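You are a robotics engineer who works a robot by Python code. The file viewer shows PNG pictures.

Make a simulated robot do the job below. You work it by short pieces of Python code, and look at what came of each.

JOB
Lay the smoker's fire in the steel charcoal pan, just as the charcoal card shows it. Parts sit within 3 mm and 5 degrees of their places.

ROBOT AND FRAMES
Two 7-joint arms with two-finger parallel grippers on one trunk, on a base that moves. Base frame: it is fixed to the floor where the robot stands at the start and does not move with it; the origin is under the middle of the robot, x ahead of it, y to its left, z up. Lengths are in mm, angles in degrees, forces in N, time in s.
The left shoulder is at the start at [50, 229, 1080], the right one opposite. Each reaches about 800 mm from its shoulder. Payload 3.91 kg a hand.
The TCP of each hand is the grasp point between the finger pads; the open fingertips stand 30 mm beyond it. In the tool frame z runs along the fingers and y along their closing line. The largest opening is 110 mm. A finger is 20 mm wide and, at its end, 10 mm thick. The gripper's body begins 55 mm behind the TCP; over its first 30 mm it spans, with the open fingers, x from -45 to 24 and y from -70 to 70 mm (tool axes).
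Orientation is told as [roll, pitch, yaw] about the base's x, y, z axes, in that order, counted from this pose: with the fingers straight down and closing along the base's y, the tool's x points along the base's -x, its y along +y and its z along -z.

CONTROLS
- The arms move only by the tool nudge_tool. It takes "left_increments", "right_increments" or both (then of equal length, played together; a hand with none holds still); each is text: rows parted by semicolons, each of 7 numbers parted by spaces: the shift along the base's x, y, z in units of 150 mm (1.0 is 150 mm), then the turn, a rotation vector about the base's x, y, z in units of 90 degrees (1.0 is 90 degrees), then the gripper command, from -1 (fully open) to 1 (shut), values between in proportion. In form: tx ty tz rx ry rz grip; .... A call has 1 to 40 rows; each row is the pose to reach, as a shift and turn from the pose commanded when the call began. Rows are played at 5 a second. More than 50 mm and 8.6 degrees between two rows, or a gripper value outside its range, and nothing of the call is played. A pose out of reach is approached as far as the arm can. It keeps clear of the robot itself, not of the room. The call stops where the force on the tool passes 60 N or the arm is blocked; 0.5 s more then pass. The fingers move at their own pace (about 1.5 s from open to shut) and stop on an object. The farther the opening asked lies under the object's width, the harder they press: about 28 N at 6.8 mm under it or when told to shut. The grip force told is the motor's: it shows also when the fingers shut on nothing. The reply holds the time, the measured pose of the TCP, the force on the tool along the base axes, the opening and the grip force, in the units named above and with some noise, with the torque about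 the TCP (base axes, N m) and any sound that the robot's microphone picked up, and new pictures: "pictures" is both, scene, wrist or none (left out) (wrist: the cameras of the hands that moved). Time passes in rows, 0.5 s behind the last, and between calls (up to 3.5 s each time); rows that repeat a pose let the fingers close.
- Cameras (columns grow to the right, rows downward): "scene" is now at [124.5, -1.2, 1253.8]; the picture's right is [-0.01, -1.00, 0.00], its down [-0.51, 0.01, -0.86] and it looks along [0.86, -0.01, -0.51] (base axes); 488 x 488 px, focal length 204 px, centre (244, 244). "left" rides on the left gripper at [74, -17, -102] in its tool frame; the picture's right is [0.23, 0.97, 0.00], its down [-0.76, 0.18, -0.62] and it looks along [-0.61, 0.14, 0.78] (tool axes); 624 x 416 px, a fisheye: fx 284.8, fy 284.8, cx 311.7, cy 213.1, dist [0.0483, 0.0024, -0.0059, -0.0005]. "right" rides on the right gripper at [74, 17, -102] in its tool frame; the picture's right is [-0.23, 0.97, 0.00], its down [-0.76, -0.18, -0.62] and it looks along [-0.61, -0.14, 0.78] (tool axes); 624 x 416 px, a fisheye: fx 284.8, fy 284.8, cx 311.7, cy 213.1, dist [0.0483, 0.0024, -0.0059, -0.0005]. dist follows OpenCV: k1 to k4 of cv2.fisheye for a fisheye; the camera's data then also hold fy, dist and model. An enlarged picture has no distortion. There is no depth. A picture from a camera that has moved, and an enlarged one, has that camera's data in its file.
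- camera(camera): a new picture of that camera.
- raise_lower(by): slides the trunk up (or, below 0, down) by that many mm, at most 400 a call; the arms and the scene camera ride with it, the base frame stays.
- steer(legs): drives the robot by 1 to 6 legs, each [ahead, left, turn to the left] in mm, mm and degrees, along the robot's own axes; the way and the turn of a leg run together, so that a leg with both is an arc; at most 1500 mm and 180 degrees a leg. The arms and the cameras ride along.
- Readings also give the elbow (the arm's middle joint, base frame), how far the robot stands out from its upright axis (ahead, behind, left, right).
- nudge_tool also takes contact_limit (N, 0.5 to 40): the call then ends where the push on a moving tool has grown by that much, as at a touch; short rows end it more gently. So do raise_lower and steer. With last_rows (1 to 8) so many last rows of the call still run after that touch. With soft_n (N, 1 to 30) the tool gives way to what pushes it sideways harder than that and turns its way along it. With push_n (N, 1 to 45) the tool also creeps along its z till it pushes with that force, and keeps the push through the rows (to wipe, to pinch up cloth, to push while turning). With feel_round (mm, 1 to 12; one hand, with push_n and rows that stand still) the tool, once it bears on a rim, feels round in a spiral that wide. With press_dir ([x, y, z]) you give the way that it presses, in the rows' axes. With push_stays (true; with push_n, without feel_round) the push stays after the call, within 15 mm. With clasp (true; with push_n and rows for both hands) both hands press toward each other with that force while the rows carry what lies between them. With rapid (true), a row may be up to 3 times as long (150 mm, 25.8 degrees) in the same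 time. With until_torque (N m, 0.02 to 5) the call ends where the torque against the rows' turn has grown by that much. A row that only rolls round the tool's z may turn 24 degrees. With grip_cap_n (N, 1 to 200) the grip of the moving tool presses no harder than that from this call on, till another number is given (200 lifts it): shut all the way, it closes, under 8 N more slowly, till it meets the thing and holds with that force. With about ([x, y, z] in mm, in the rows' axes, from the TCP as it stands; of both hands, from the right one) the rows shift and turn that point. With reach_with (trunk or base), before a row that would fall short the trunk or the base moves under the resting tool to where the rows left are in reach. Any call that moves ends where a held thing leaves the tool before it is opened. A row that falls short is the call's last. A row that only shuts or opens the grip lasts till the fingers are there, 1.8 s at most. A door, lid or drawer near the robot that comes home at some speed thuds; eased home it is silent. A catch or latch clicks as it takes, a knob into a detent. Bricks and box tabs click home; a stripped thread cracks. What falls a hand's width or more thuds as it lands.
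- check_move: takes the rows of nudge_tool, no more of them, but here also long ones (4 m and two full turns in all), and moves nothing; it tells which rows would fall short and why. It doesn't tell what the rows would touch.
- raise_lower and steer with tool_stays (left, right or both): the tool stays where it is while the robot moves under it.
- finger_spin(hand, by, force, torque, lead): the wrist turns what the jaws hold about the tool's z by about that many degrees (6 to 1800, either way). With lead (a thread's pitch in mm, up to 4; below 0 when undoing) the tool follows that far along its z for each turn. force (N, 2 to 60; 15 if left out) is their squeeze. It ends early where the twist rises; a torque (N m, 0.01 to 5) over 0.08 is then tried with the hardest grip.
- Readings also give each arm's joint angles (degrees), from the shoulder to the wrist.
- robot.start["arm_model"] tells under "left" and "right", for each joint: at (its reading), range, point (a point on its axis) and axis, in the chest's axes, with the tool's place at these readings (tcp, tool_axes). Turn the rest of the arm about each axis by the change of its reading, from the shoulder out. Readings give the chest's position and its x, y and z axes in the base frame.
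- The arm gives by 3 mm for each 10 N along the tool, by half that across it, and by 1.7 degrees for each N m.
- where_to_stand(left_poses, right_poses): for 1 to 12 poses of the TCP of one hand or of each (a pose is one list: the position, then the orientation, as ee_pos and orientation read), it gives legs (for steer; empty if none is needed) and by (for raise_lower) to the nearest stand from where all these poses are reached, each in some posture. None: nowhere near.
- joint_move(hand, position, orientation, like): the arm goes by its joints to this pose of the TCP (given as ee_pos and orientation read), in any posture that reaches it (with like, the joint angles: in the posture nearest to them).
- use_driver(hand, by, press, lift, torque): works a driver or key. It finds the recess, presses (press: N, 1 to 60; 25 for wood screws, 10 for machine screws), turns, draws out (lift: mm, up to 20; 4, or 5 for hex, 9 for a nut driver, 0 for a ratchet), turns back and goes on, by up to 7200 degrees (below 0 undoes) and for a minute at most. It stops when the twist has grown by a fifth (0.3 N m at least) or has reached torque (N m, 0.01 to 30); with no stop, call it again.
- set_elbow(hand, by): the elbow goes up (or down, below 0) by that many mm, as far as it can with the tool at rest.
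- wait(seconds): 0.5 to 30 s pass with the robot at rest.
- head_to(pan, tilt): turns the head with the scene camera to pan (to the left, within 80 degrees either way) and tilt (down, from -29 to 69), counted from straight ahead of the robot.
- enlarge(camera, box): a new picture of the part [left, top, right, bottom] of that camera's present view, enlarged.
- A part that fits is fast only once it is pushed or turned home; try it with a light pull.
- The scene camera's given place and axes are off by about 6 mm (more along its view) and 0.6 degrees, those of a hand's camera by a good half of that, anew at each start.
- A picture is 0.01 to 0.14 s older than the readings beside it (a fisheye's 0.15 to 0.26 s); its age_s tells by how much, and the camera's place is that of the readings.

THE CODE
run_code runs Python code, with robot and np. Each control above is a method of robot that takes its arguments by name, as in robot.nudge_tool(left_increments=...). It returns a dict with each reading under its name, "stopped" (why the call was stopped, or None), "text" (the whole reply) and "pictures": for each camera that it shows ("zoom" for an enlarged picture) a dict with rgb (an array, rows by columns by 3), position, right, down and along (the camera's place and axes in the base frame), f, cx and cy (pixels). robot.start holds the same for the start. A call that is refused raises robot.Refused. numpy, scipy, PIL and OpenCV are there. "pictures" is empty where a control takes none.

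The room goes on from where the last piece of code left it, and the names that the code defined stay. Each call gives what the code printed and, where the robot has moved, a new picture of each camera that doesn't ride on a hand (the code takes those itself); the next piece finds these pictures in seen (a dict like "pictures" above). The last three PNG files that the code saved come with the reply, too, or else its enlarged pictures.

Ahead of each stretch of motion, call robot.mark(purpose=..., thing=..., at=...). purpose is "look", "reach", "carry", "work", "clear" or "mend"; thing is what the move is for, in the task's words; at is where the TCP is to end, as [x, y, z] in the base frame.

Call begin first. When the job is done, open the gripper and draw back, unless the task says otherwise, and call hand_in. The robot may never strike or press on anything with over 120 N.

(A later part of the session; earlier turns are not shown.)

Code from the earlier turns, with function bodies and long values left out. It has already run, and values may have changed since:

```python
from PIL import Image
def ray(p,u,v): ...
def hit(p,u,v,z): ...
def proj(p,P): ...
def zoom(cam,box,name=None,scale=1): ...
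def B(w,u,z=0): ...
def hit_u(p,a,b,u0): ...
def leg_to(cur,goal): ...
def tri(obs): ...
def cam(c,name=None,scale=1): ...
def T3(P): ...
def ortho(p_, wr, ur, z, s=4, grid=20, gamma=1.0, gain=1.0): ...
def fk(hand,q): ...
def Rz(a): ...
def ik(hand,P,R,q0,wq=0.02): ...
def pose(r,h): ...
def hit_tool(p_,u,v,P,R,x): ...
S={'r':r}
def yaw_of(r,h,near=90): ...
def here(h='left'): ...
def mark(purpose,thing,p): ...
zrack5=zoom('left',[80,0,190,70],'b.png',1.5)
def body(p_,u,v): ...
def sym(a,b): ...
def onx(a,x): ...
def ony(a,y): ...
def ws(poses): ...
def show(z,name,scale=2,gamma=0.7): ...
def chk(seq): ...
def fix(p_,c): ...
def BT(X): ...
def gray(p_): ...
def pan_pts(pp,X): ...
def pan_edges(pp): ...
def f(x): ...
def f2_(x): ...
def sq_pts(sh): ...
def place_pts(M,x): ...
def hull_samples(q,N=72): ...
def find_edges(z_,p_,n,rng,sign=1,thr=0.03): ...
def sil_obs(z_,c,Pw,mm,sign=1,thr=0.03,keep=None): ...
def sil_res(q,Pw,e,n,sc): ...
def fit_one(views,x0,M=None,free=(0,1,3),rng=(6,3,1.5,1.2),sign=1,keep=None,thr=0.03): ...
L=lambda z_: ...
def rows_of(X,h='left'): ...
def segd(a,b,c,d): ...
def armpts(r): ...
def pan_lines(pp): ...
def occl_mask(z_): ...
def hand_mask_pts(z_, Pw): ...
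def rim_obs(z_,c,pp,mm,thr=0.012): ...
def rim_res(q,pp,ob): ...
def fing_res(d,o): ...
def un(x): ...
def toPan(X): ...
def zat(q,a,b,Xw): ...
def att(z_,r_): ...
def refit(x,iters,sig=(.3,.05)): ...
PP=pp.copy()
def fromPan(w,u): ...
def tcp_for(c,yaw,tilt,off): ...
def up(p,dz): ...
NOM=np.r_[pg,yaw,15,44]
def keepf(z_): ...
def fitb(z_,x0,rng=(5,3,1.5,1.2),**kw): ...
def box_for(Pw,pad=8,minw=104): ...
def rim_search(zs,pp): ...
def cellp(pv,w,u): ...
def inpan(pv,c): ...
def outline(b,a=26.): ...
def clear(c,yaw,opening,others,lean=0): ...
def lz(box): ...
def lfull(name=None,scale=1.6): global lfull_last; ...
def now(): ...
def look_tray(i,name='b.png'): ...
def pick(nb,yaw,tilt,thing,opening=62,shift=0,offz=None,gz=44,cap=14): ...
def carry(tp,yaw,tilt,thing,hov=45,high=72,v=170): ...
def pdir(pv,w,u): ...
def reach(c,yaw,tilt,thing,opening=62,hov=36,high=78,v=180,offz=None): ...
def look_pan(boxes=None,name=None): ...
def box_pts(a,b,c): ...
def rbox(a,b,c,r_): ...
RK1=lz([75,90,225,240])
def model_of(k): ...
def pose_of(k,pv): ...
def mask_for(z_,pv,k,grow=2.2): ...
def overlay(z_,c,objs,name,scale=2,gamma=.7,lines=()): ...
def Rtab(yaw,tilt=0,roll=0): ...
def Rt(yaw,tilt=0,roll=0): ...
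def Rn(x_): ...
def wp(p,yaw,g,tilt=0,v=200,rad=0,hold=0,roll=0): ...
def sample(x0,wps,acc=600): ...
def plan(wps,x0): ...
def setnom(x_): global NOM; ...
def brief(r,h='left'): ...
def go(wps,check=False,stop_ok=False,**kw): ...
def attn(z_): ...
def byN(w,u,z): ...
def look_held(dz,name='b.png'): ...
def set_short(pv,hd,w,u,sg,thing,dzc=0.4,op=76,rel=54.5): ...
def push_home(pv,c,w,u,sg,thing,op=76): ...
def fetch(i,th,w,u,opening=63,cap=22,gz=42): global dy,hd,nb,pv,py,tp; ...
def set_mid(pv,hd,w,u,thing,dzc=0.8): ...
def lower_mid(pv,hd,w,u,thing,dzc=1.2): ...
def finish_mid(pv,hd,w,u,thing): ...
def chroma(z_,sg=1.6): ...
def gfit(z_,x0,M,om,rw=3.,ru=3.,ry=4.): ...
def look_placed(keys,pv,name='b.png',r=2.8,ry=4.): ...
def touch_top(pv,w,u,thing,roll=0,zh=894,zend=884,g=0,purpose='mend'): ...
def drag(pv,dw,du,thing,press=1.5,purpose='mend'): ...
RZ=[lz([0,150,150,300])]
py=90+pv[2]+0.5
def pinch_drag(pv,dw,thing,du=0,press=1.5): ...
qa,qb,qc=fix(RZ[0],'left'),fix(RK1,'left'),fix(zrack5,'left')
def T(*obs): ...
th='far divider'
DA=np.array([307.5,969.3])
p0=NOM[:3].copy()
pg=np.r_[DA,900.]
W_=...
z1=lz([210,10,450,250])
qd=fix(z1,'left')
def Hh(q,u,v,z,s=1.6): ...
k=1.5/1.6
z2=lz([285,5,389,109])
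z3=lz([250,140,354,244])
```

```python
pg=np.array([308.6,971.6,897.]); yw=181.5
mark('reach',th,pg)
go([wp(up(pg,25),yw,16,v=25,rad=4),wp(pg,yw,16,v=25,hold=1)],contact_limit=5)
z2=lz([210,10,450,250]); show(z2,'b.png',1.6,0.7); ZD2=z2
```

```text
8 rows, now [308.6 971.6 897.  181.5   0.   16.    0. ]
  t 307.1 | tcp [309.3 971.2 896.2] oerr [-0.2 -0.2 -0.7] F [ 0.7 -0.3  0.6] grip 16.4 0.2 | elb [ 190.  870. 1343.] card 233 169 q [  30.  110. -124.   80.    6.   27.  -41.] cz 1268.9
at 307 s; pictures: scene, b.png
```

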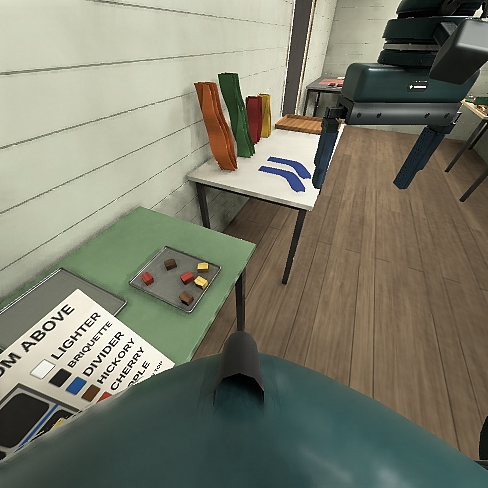

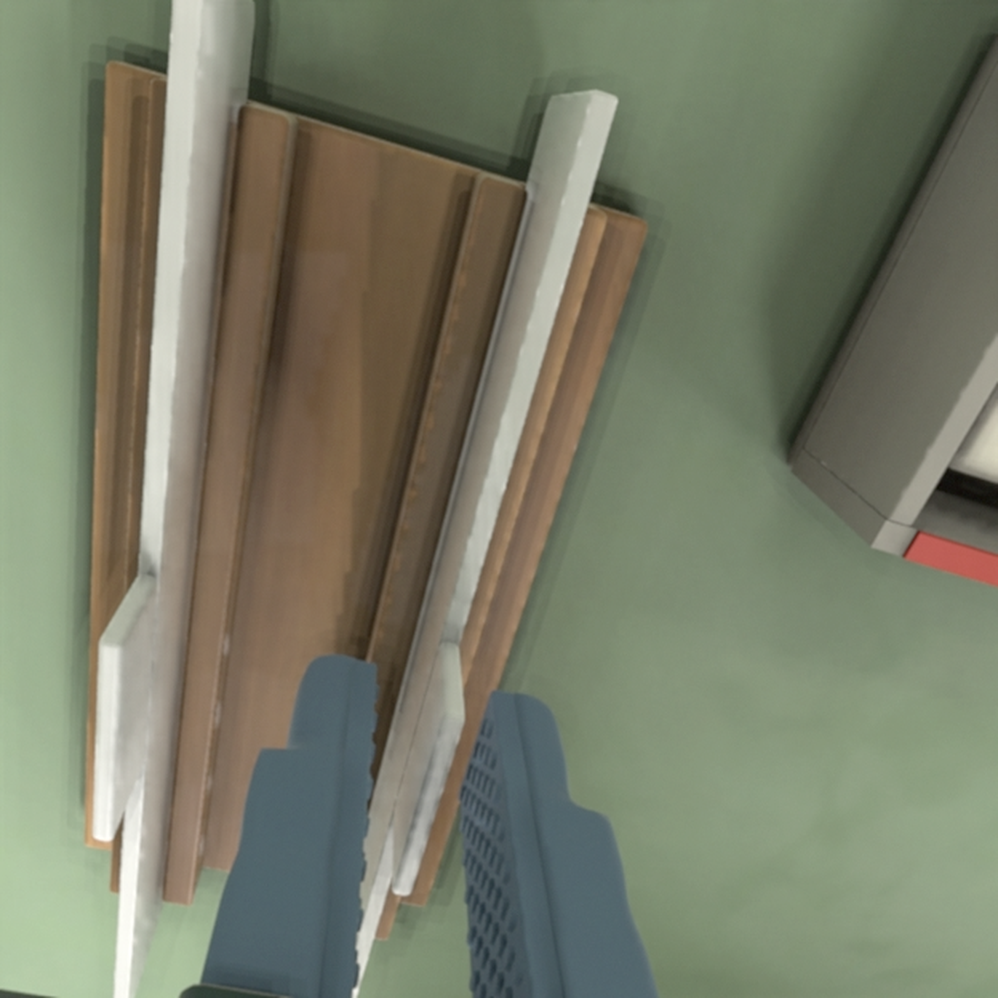

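```python
qe=fix(ZD2,'left')
print(Hh(qe,604,93,868),Hh(qe,452,645,868),Hh(qe,454,716,889.5),Hh(qe,402,893,889.5),NOM)
print(T((qd,532*k,78*k),(qe,604*k,93*k)),T((qd,428*k,603*k),(qe,454*k,716*k)),T((qd,393*k,767*k),(qe,402*k,893*k)))
```

```text
[389.31 973.22 868.  ] [324.49 971.11 868.  ] [324.72 971.53 889.5 ] [293.72 970.57 889.5 ] [308.6 971.6 897.  181.5   0.   16.    0. ]
(array([388.7, 974.7, 878.1]), array([0.1, 0.1])) (array([324. , 971.7, 888.6]), array([0.4, 0.4])) (array([292.4, 970.5, 888. ]), array([0.2, 0.2]))
at 307 s; pictures: none, as the robot has not moved
```

```python
p0=NOM[:3].copy()+[0.2,-0.4,0]
mark('reach',th,p0)
go([wp(p0,yw,0,v=10,hold=1)],grip_cap_n=200)
assert 0.3<S['r']['left_grip_width']<4, S['r']['left_grip_width']
py=90+PP[2]; tp=np.r_[fromPan(30.5,-28),892.]
mark('carry',th,tp)
go([wp(up(p0,22),yw,0,v=40,rad=4),wp(up(p0,78),yw,0,v=90,rad=14),wp(up(tp,83),py,0,v=150,rad=18),wp(up(tp,50),py,0,v=55)])
lfull('a.png'); pv=look_pan(); z3=lz([265,0,415,150]); show(z3,'b.png',1.6,0.7)
```

```text
2 rows, now [308.8 971.2 897.  181.5   0.    0.    0. ]
  t 307.9 | tcp [308.7 970.6 896.6] oerr [-0.2 -0.2 -0.7] F [ 0.7  0.8 -0.4] grip 2.7 28.2 | elb [ 191.  870. 1344.] card 233 169 q [  30.  110. -124.   80.    6.   27.  -41.] cz 1268.9
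24 rows, now [473.2 771.2 942.   89.4   0.    0.    0. ]
  t 313.3 | tcp [473.5 769.7 941.1] oerr [-0.2  0.1 -0.7] F [ 0.7  0.3 -1.8] grip 2.7 28.0 | elb [ 226.  821. 1296.] card 204 230 q [  8.  98. -59.  59. -50.  54. -77.] cz 1268.9
pan [441.29 799.47  -0.62 862.55] d [-1.71 -0.03  0.03  1.22] n [34 28  0 21 35 27  0 21] med 0.17
at 313 s; pictures: scene, a.png, b.png
```

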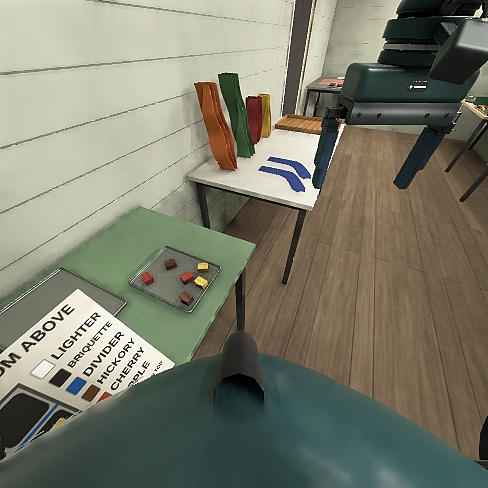

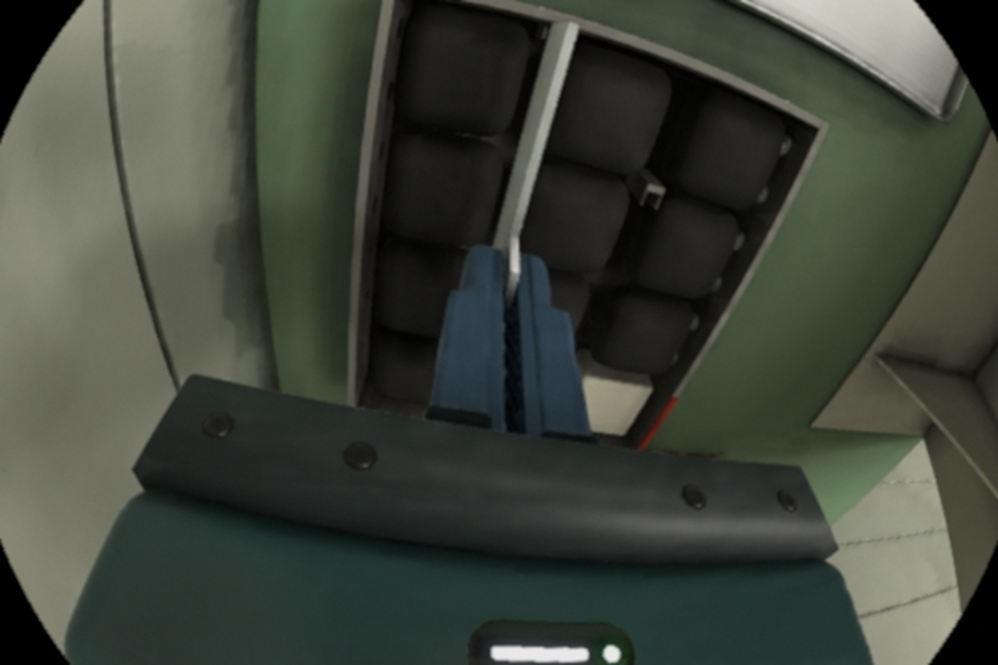

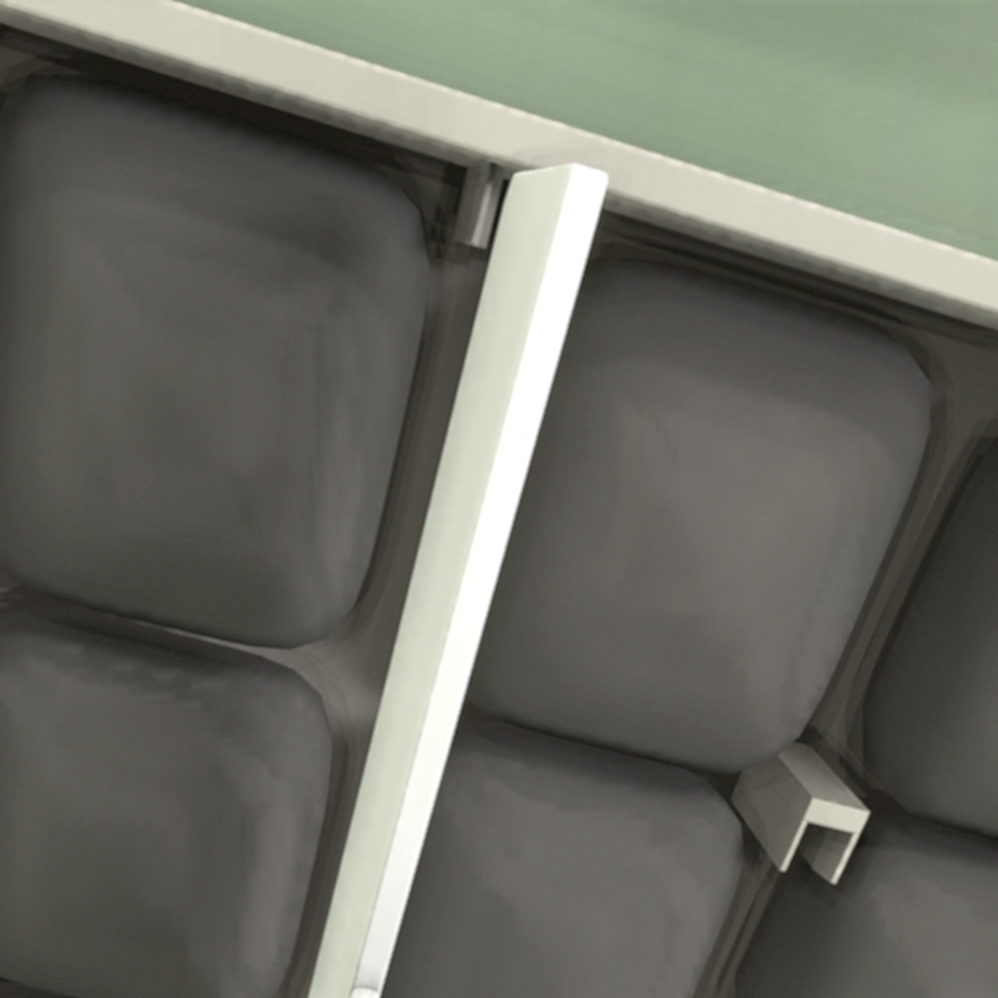

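```python
qf=fix(z3,'left'); zt=NOM[2]-29
e=Hh(qf,592,169,zt); t_=Hh(qf,366,988,zt); eb=Hh(qf,514,175,zt-34)
print('end',inpan(pv,e),'tab base',inpan(pv,t_),'bottom far face',inpan(pv,eb),'hand',inpan(pv,NOM),NOM[3]-pv[2])
print('rel hand',e-NOM[:3],t_-NOM[:3])
zp=852.4+pv[5]-PP[5]
print('P3 far cheek tip',inpan(pv,Hh(qf,480,247,zp)),' P1',[inpan(pv,Hh(qf,*a,zp)) for a in [(783,870),(835,882),(812,797),(870,812),(808,824),(853,835)]])
```

```text
end [  32.44 -108.49] tab base [ 32.42 -43.66] bottom far face [  34.4  -108.01] hand [ 32.2  -27.97] 89.96538060044882
rel hand [ -0.62 -80.53 -29.  ] [  0.05 -15.7  -29.  ]
P3 far cheek tip [  33.57 -102.29]  P1 [array([-27.27, -46.65]), array([-34.98, -46.74]), array([-26.75, -56.72]), array([-35.17, -56.68]), array([-27.81, -53.28]), array([-34.39, -53.31])]
at 313 s; pictures: none, as the robot has not moved
```

```python
def look_div(name='b.png'):
    lfull(); p_=look_pan(); z_=lz([265,0,415,150]); show(z_,name,1.6,0.7)
    e_=NOM[:3]+Rz(NOM[3]-YD)@ED; print('end',inpan(p_,e_),'hand',inpan(p_,NOM),'yaw',round(NOM[3]-p_[2],2),'bottom over floor',round(NOM[2]-67-(824.1+p_[5]-PP[5]),1)); return p_,z_
ED=e-NOM[:3]; YD=NOM[3]
p=NOM[:3]+pdir(pv,-2.2,0.5)
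mark('carry',th,np.r_[p[:2],892])
go([wp(up(p,-10),py,0,v=15)],contact_limit=4)
pv,z3=look_div()
```

```text
4 rows, now [471.  771.7 932.   89.4   0.    0.    0. ]
  t 314.4 | tcp [470.5 770.9 929.6] oerr [-0.2  0.2 -0.6] F [ 0.5  0.5 -1.7] grip 2.7 28.4 | elb [ 227.  818. 1293.] card 202 227 q [  7.  98. -60.  59. -49.  53. -77.] cz 1268.9
pan [441.67 799.46  -0.63 860.2 ] d [-1.33 -0.04  0.02 -1.13] n [33 26  0 20 33 26  0 20] med 0.16
end [  29.88 -107.99] hand [ 29.62 -27.46] yaw 89.98 bottom over floor 42.0
at 314 s; pictures: scene, b.png
```

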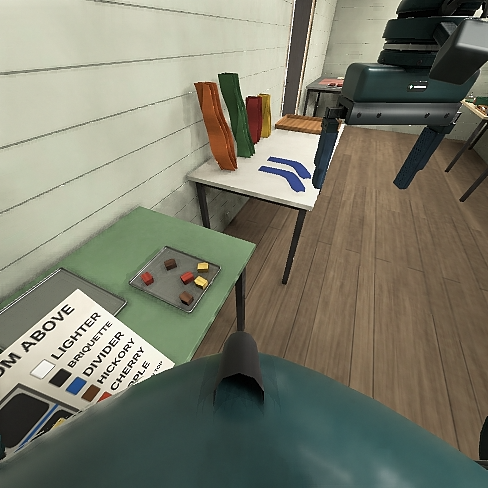

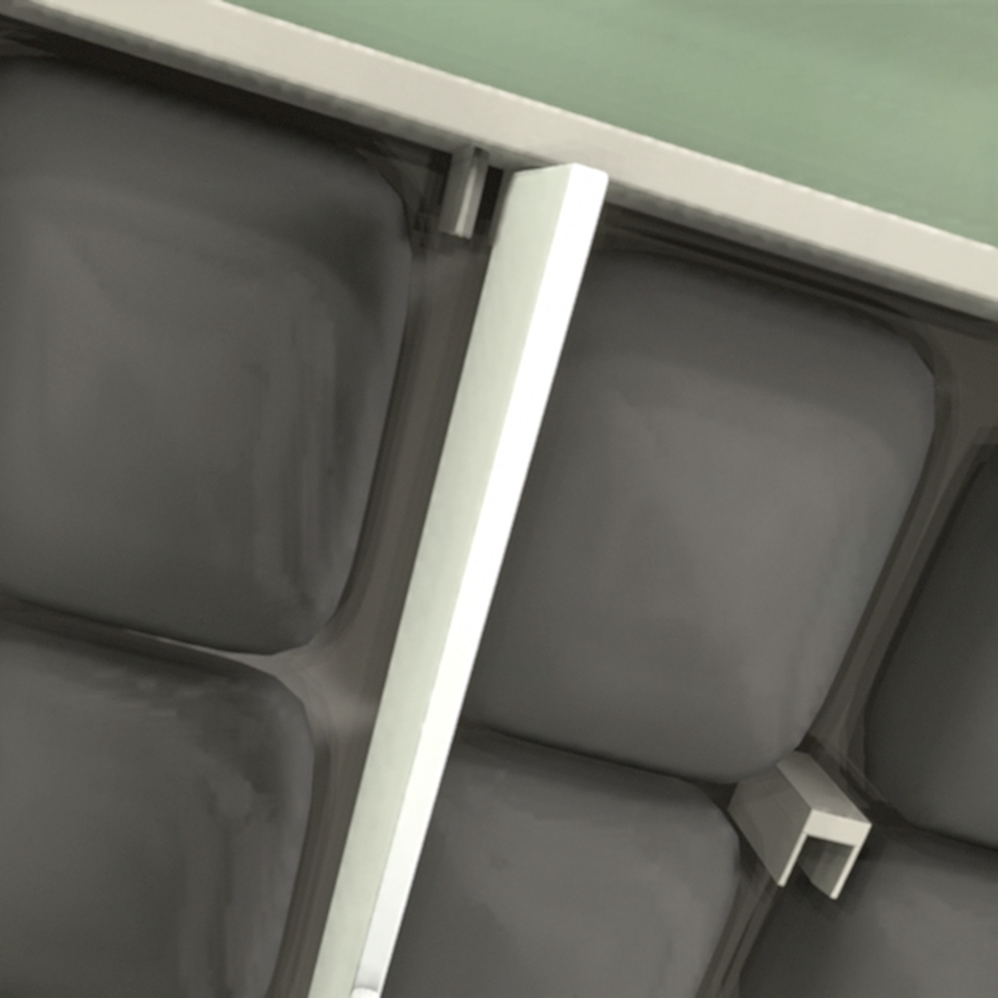

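```python
p=NOM[:3].copy()
mark('work',th,up(p,-42))
go([wp(up(p,-45),py,0,v=16)],contact_limit=6,stop_ok=True)
pv,z3=look_div(); lfull('a.png')
```

```text
15 rows, now [471.  771.7 893.7  89.4   0.    0.    0. ]
  t 318.0 | tcp [471.8 771.5 893.7] oerr [-0.2  0.1 -0.6] F [ 0.1 -0.8  0.9] grip 2.7 28.3 | elb [ 231.  817. 1260.] card 181 202 q [  7.  91. -58.  53. -52.  52. -77.] cz 1268.8
   {'stopped in row 15 (left hand)': "the force on the tool changed by as much as was asked; the commanded pose now lies on the row's line, as far along as the tool got"}
pan [441.09 799.18  -0.65 861.44] d [-1.91 -0.32 -0.    0.11] n [28 21  0 20 29 21  0 20] med 0.19
end [  30.5  -107.69] hand [ 30.2  -27.16] yaw 90.0 bottom over floor 2.5
at 318 s; pictures: scene, b.png, a.png
```

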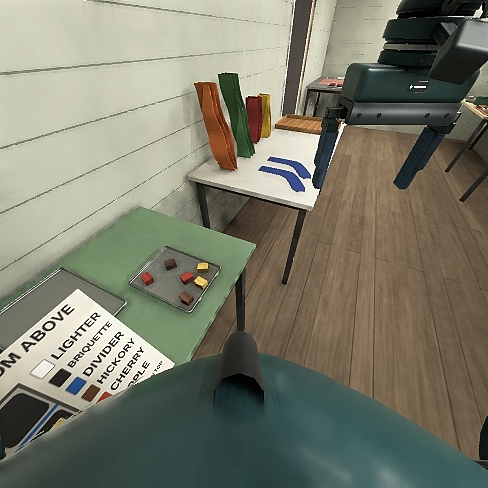

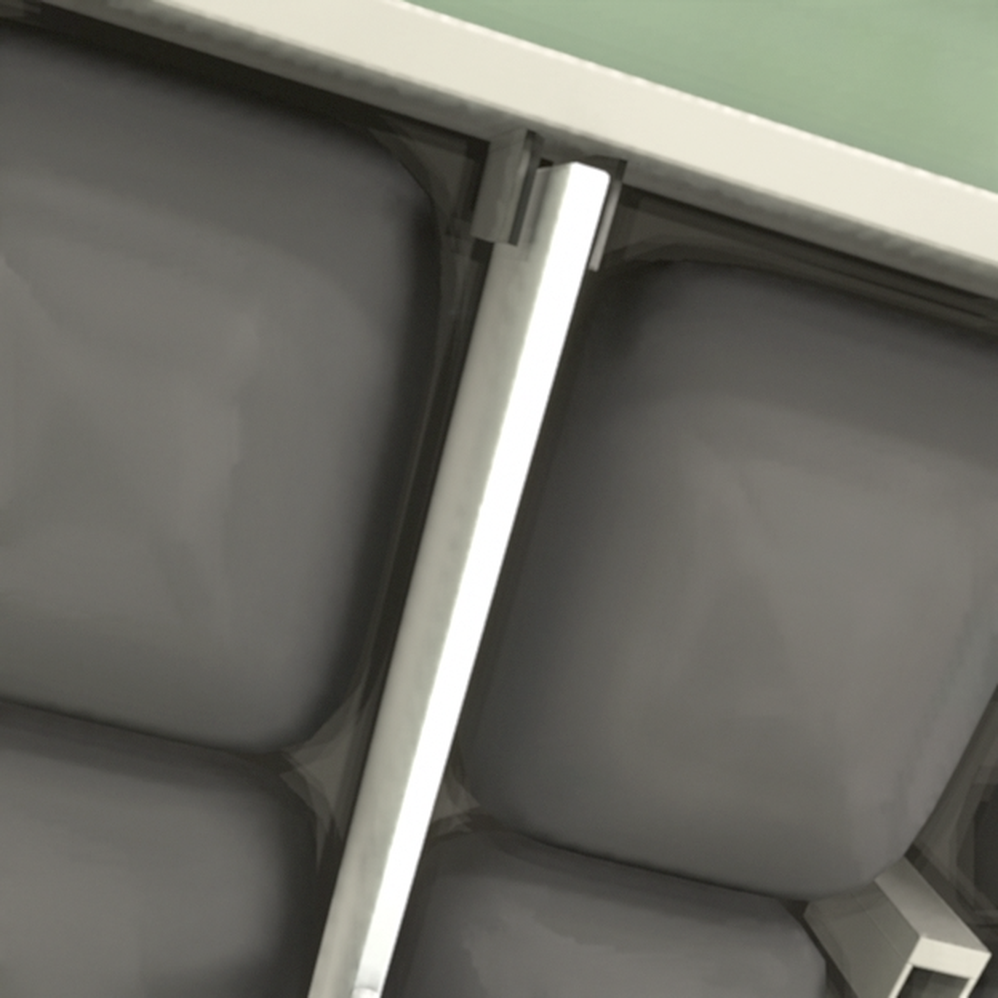

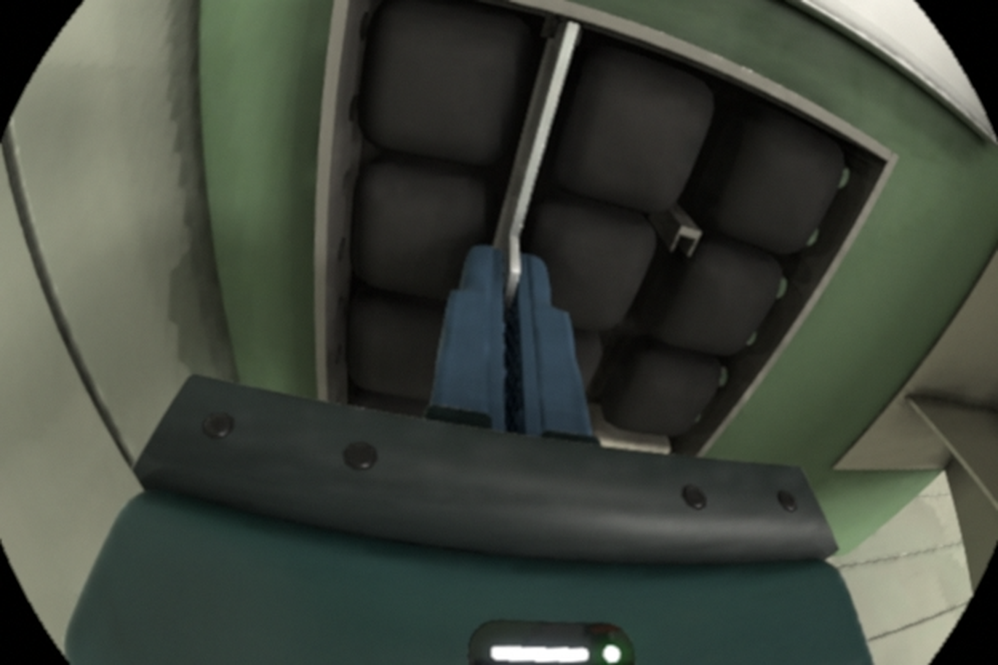

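```python
p=NOM[:3].copy()
mark('work',th,up(p,-1))
r=go([wp(up(p,-4.5),py,0,v=10,hold=1)],contact_limit=20,stop_ok=True); print(r['left_torque'], r['text'][-600:])
PP[5]-=3; pv2,z3=look_div(); PP[5]+=3; print(pv2[5])
```

```text
4 rows, now [471.  771.7 889.2  89.4   0.    0.    0. ]
  t 319.0 | tcp [471.8 771.5 893.7] oerr [-0.2  0.1 -0.6] F [-0.7 -1.   9.1] grip 2.7 27.4 | elb [ 232.  813. 1259.] card 180 201 q [  7.  90. -58.  52. -53.  52. -78.] cz 1267.8
[0.07, 0.04, -0.05] , -113.7]
right_ft_force: [-0.3, 0.4, 0.1]
right_torque: [-0.04, -0.02, 0.04]
right_grip_width: 110.1
right_finger_force: 0.2
right_joint angles: [108.6, 40.6, -70.6, 105.0, -66.1, 115.5, -107.7]
right_elbow: [412.0, 353.2, 1356.8]
left joints allow a turn about the tool's z of: [90.0, -250.0]
trunk travel left (down, up): [-489.0, 14.0]
robot x, y, heading: [905.8, 442.3, -113.7]
stands out: [426.0, 295.0, 799.0, 486.0]
chest position: [905.7, 443.0, 1267.8]
chest axes: [[-0.4015, -0.9159, 0.0002], [0.9159, -0.4015, 0.0013], [-0.0011, 0.0008, 1.0]]
head pan, tilt: [-0.1, 44.9]
stops so far: 2
pan [441.13 799.13  -0.59 857.09] d [-1.87 -0.37  0.06 -1.23] n [27 21  0 20 30 21  0 20] med 0.2
end [  30.34 -107.67] hand [ 30.13 -27.14] yaw 89.94 bottom over floor -0.7
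857.0943513983982
at 319 s; pictures: scene, b.png
```

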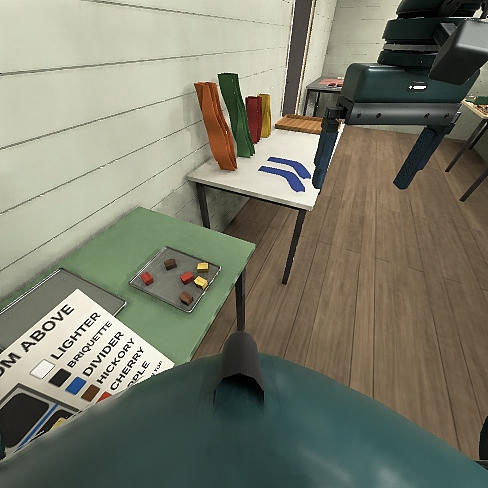

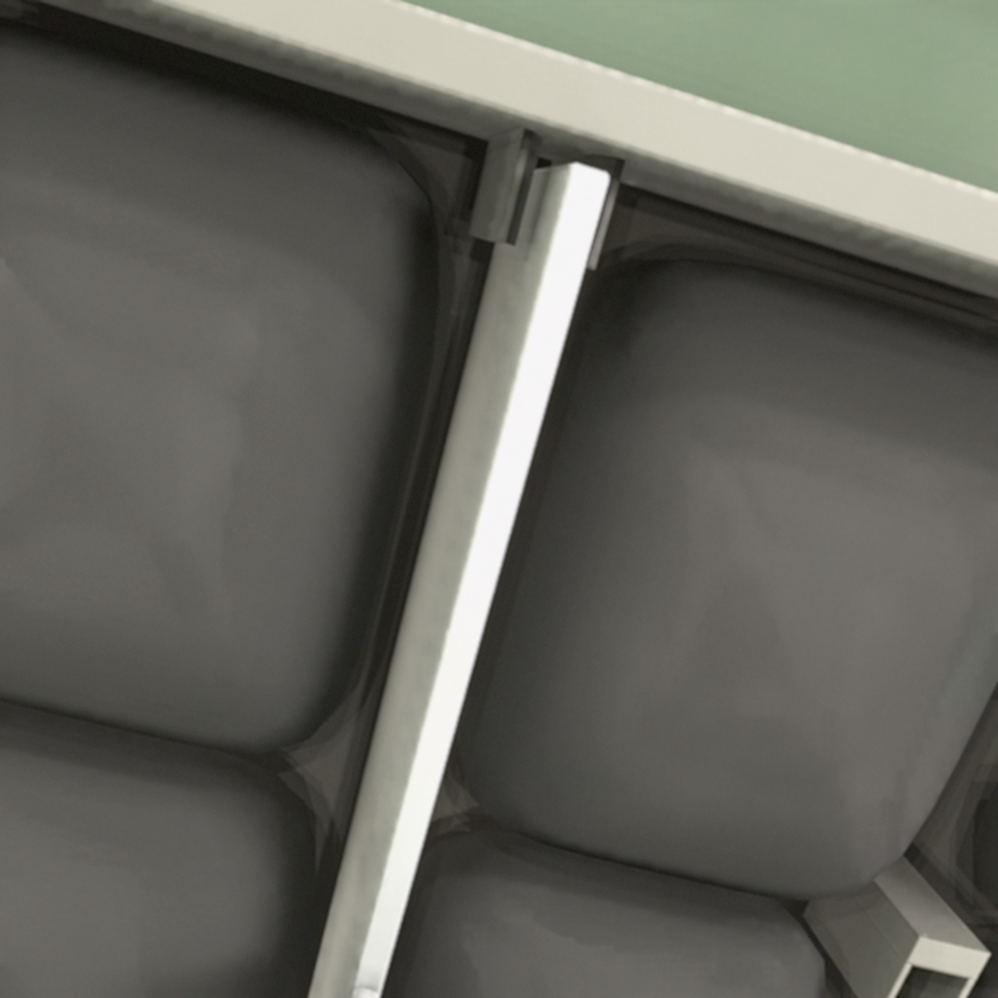

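```python
p=np.r_[NOM[:2],893.5]; DB=np.array([307.8,1014.4])
mark('clear',th,up(p,40))
go([wp(p,py,0,v=25,hold=0),wp(p,py,16,hold=1)][:1]+[wp(p,py,16,hold=0)]) if False else None
r=go([wp(p,py,0,v=25,hold=1),wp(p,py,16,hold=1),wp(up(p,36),py,16,v=50)])
th='near divider'; mark('reach',th,np.r_[DB,897])
go([wp(up(p,60),py,16,v=110,rad=14),wp([*DB,953],181.5,20,v=180,rad=18),wp([*DB,930],181.5,20,v=60)])
lfull('a.png'); z1=lz([210,10,450,250]); show(z1,'b.png',1.6,0.7)
```

```text
8 rows, now [471.  771.7 929.5  89.4   0.   16.    0. ]
  t 321.2 | tcp [472.2 771.3 929.3] oerr [-0.2  0.1 -0.6] F [-0.3  0.3  0.1] grip 15.6 0.0 | elb [ 230.  818. 1291.] card 201 227 q [  7.  97. -59.  58. -50.  53. -77.] cz 1268.0
17 rows, now [ 307.8 1014.4  930.   181.5    0.    20.     0. ]
  t 325.0 | tcp [ 310.4 1014.4  927.6] oerr [-0.2 -0.4 -0.5] F [ 0.4 -0.8  0. ] grip 19.7 0.1 | elb [ 184.  873. 1351.] card 237 190 q [  29.  112. -129.   75.   14.   35.  -50.] cz 1268.0
at 325 s; pictures: scene, a.png, b.png
```

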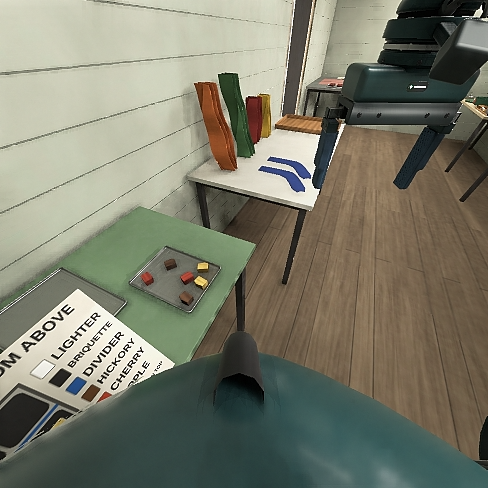

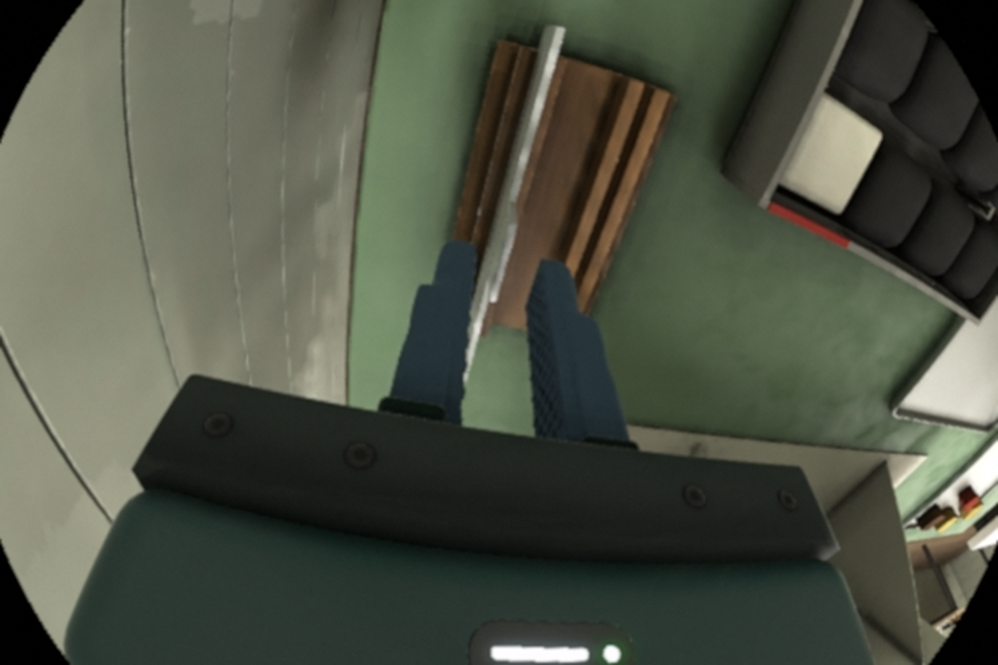

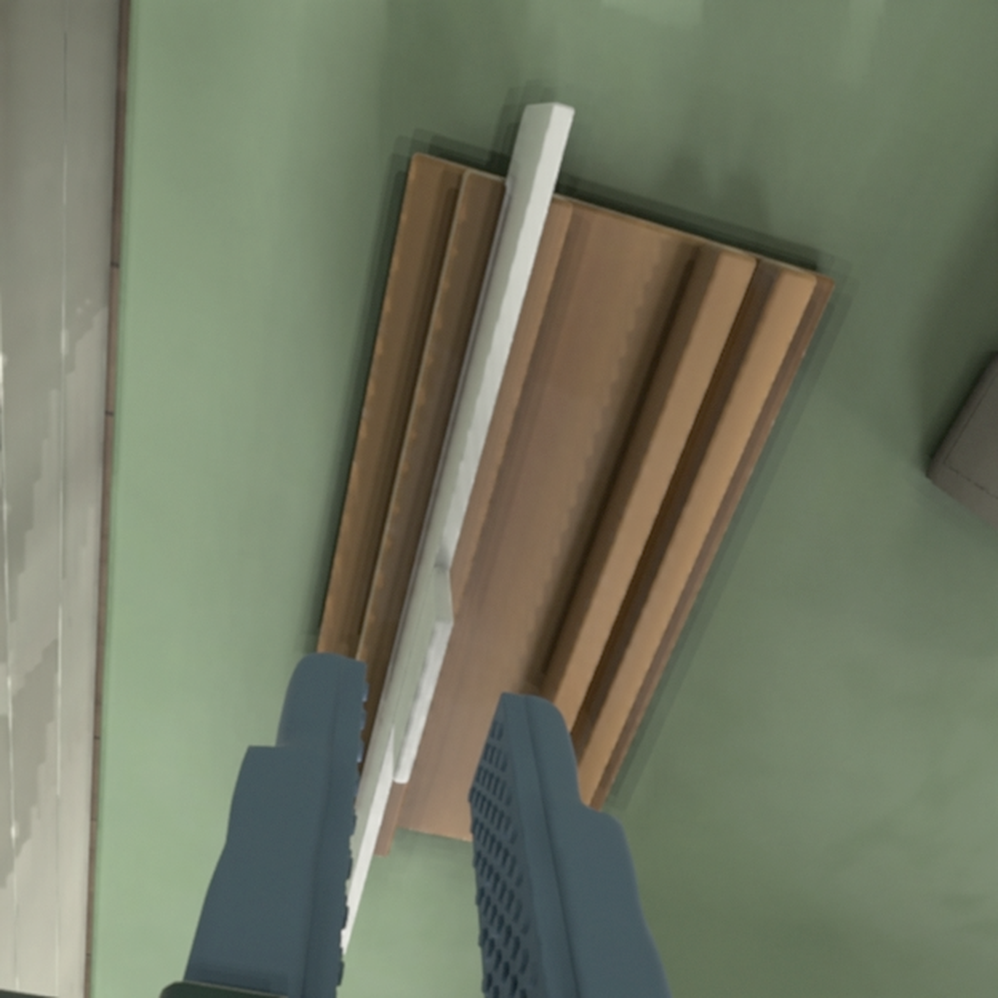

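```python
qd2=fix(z1,'left')
for dz in (0,1.5):
    a=Hh(qd2,564,105,868+dz); b=Hh(qd2,443,623,889.5+dz); c=Hh(qd2,402,781,889.5+dz); d=Hh(qd2,442,568,868+dz); e_=Hh(qd2,350,920,868+dz)
    print(a,d,e_,b,c,(b+c)/2,np.degrees(np.arctan2(*(a-d)[1::-1])).round(2))
```

```text
[ 387.64 1015.96  868.  ] [ 322.38 1014.4   868.  ] [ 236.68 1012.17  868.  ] [ 321.75 1014.49  889.5 ] [ 291.01 1013.34  889.5 ] [ 306.38 1013.91  889.5 ] 1.37
[ 387.59 1016.14  869.5 ] [ 322.94 1014.58  869.5 ] [ 238.02 1012.38  869.5 ] [ 322.39 1014.71  891.  ] [ 291.98 1013.57  891.  ] [ 307.19 1014.14  891.  ] 1.38
at 325 s; pictures: none, as the robot has not moved
```

```python
pg=np.array([307.3,1013.8,897.]); yw=181.4
mark('reach',th,pg)
go([wp(up(pg,25),yw,16,v=25,rad=4),wp(pg,yw,16,v=25)],contact_limit=5)
z2=lz([210,10,450,250]); show(z2,'b.png',1.6,0.7); qe2=fix(z2,'left')
```

```text
7 rows, now [ 307.3 1013.8  897.   181.4    0.    16.     0. ]
  t 326.8 | tcp [ 308.7 1012.7  897. ] oerr [-0.2 -0.3 -0.4] F [-0.8 -0.3  0.2] grip 16.6 0.1 | elb [ 192.  874. 1324.] card 223 174 q [  34.  108. -136.   72.   18.   34.  -52.] cz 1268.0
at 327 s; pictures: scene, b.png
```

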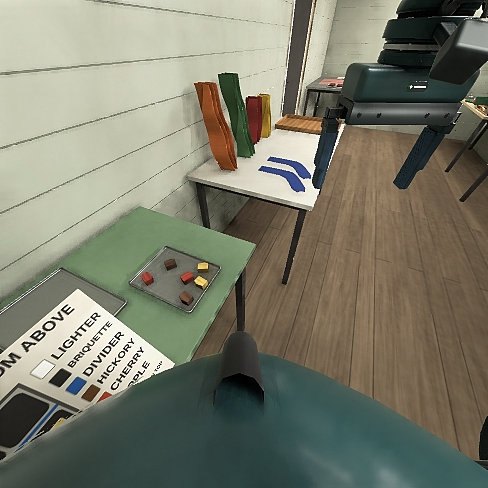

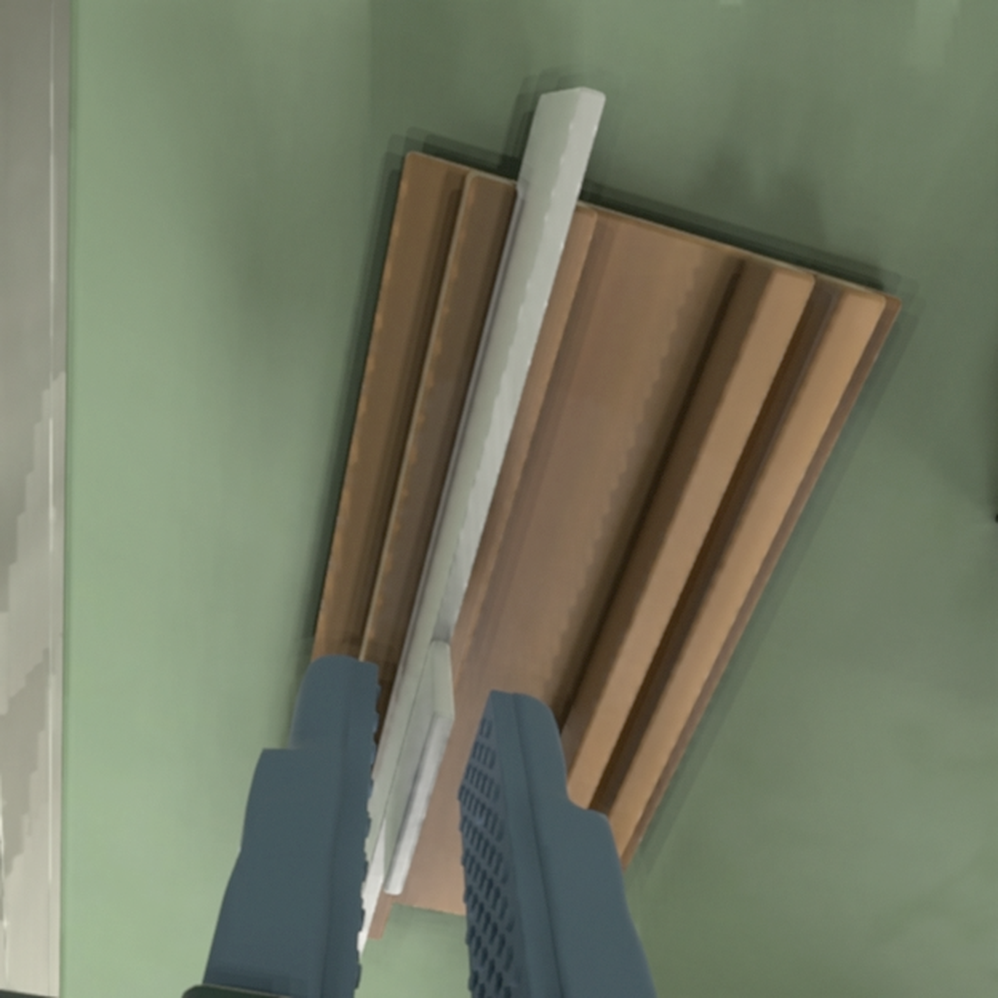

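```python
p0=NOM[:3].copy()+[0.1,0.5,0]
go([wp(p0,yw,0,v=10,hold=1)],grip_cap_n=200)
assert 0.3<S['r']['left_grip_width']<4, S['r']['left_grip_width']
py=90+PP[2]; tp=np.r_[fromPan(-31.7,28.4),893.5]
mark('carry',th,tp)
go([wp(up(p0,22),yw,0,v=40,rad=4),wp(up(p0,76),yw,0,v=90,rad=14),wp(up(tp,80),py,0,v=150,rad=18),wp(up(tp,46),py,0,v=55)])
lfull('a.png'); pv=look_pan(); z3=lz([265,0,415,150]); show(z3,'b.png',1.6,0.7)
```

```text
2 rows, now [ 307.4 1014.3  897.   181.4    0.     0.     0. ]
  t 327.8 | tcp [ 308.7 1012.7  897. ] oerr [-0.2 -0.4 -0.4] F [ 0.1 -0.1  0. ] grip 2.7 27.9 | elb [ 192.  874. 1325.] card 223 174 q [  34.  108. -136.   72.   18.   33.  -52.] cz 1268.0
24 rows, now [411.6 828.3 939.5  89.4   0.    0.    0. ]
  t 333.0 | tcp [412.6 829.2 938.4] oerr [-0.1  0.3 -0.4] F [ 0.3  0.2 -1.7] grip 2.7 27.7 | elb [ 210.  835. 1352.] card 234 240 q [ 12. 109. -81.  76. -33.  40. -86.] cz 1268.0
pan [442.68 799.88  -0.65 862.82] d [-0.32  0.38  0.    1.5 ] n [ 0 22 19 22  0 22 22 26] med 0.09
at 333 s; pictures: scene, a.png, b.png
```

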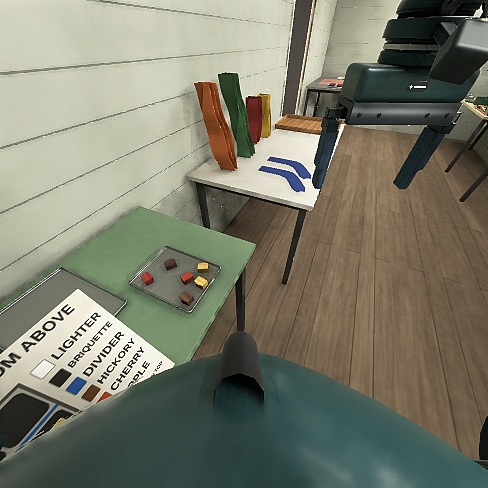

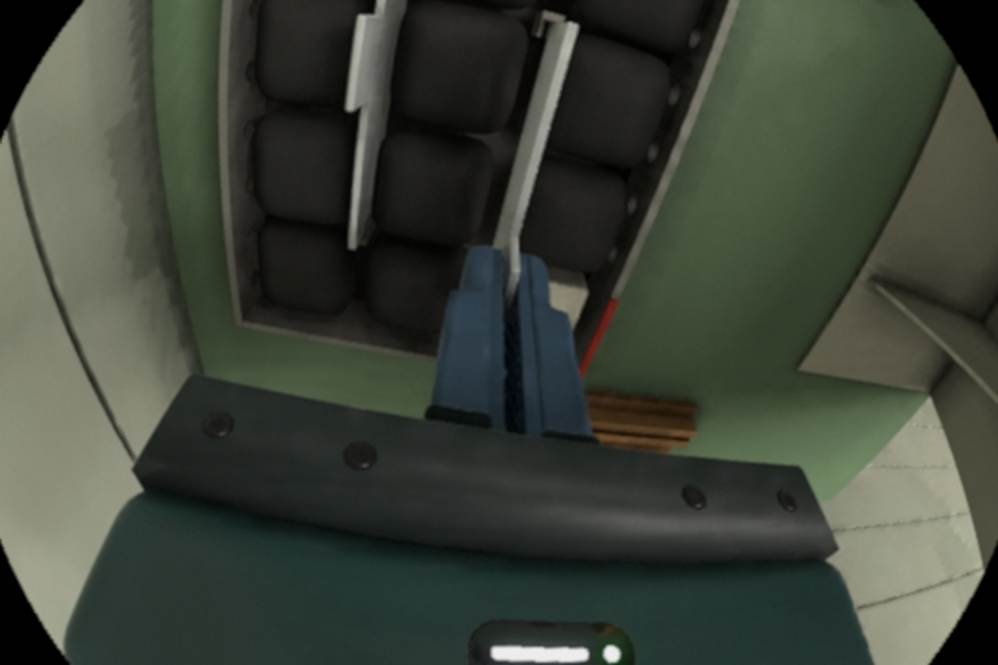

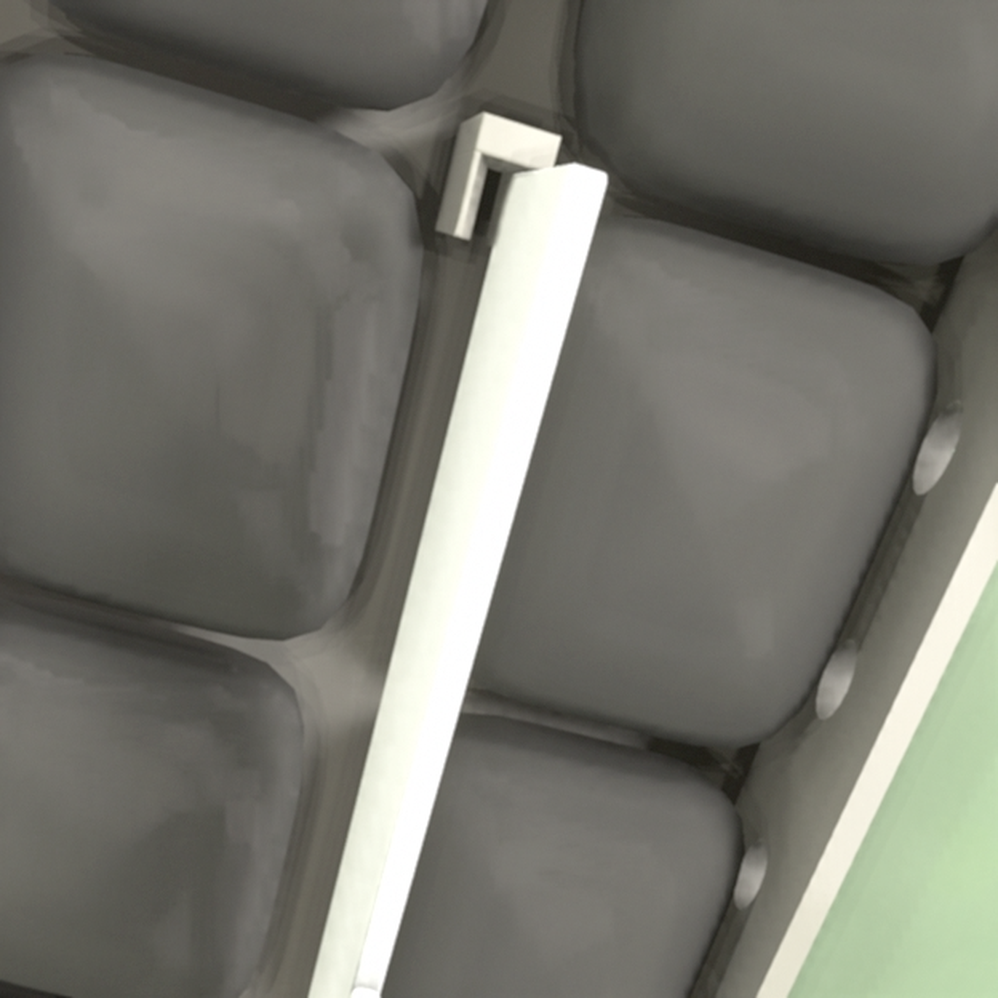

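```python
qf=fix(z3,'left'); zt=NOM[2]-29; zp=852.4+pv[5]-PP[5]
e=Hh(qf,592,169,zt); print('end',inpan(pv,e),'hand',inpan(pv,NOM),NOM[3]-pv[2], 'bottom face',inpan(pv,Hh(qf,514,175,zt-34)))
print('P1',[inpan(pv,Hh(qf,*a,zp)) for a in [(485,112),(561,135),(480,150),(555,172),(465,238)]])
z4=lz([175,95,279,199]); show(z4,'b.png',1.6,0.55); z5=lz([180,0,284,104]); show(z5,'c.png',1.6,0.55)
```

```text
end [-31.09 -52.51] hand [-31.38  28.02] 89.99972585722998 bottom face [-29.13 -52.01]
P1 [array([-26.97, -56.78]), array([-35.01, -56.85]), array([-27.36, -53.84]), array([-35.39, -53.94]), array([-27.96, -46.67])]
at 333 s; pictures: b.png, c.png
```

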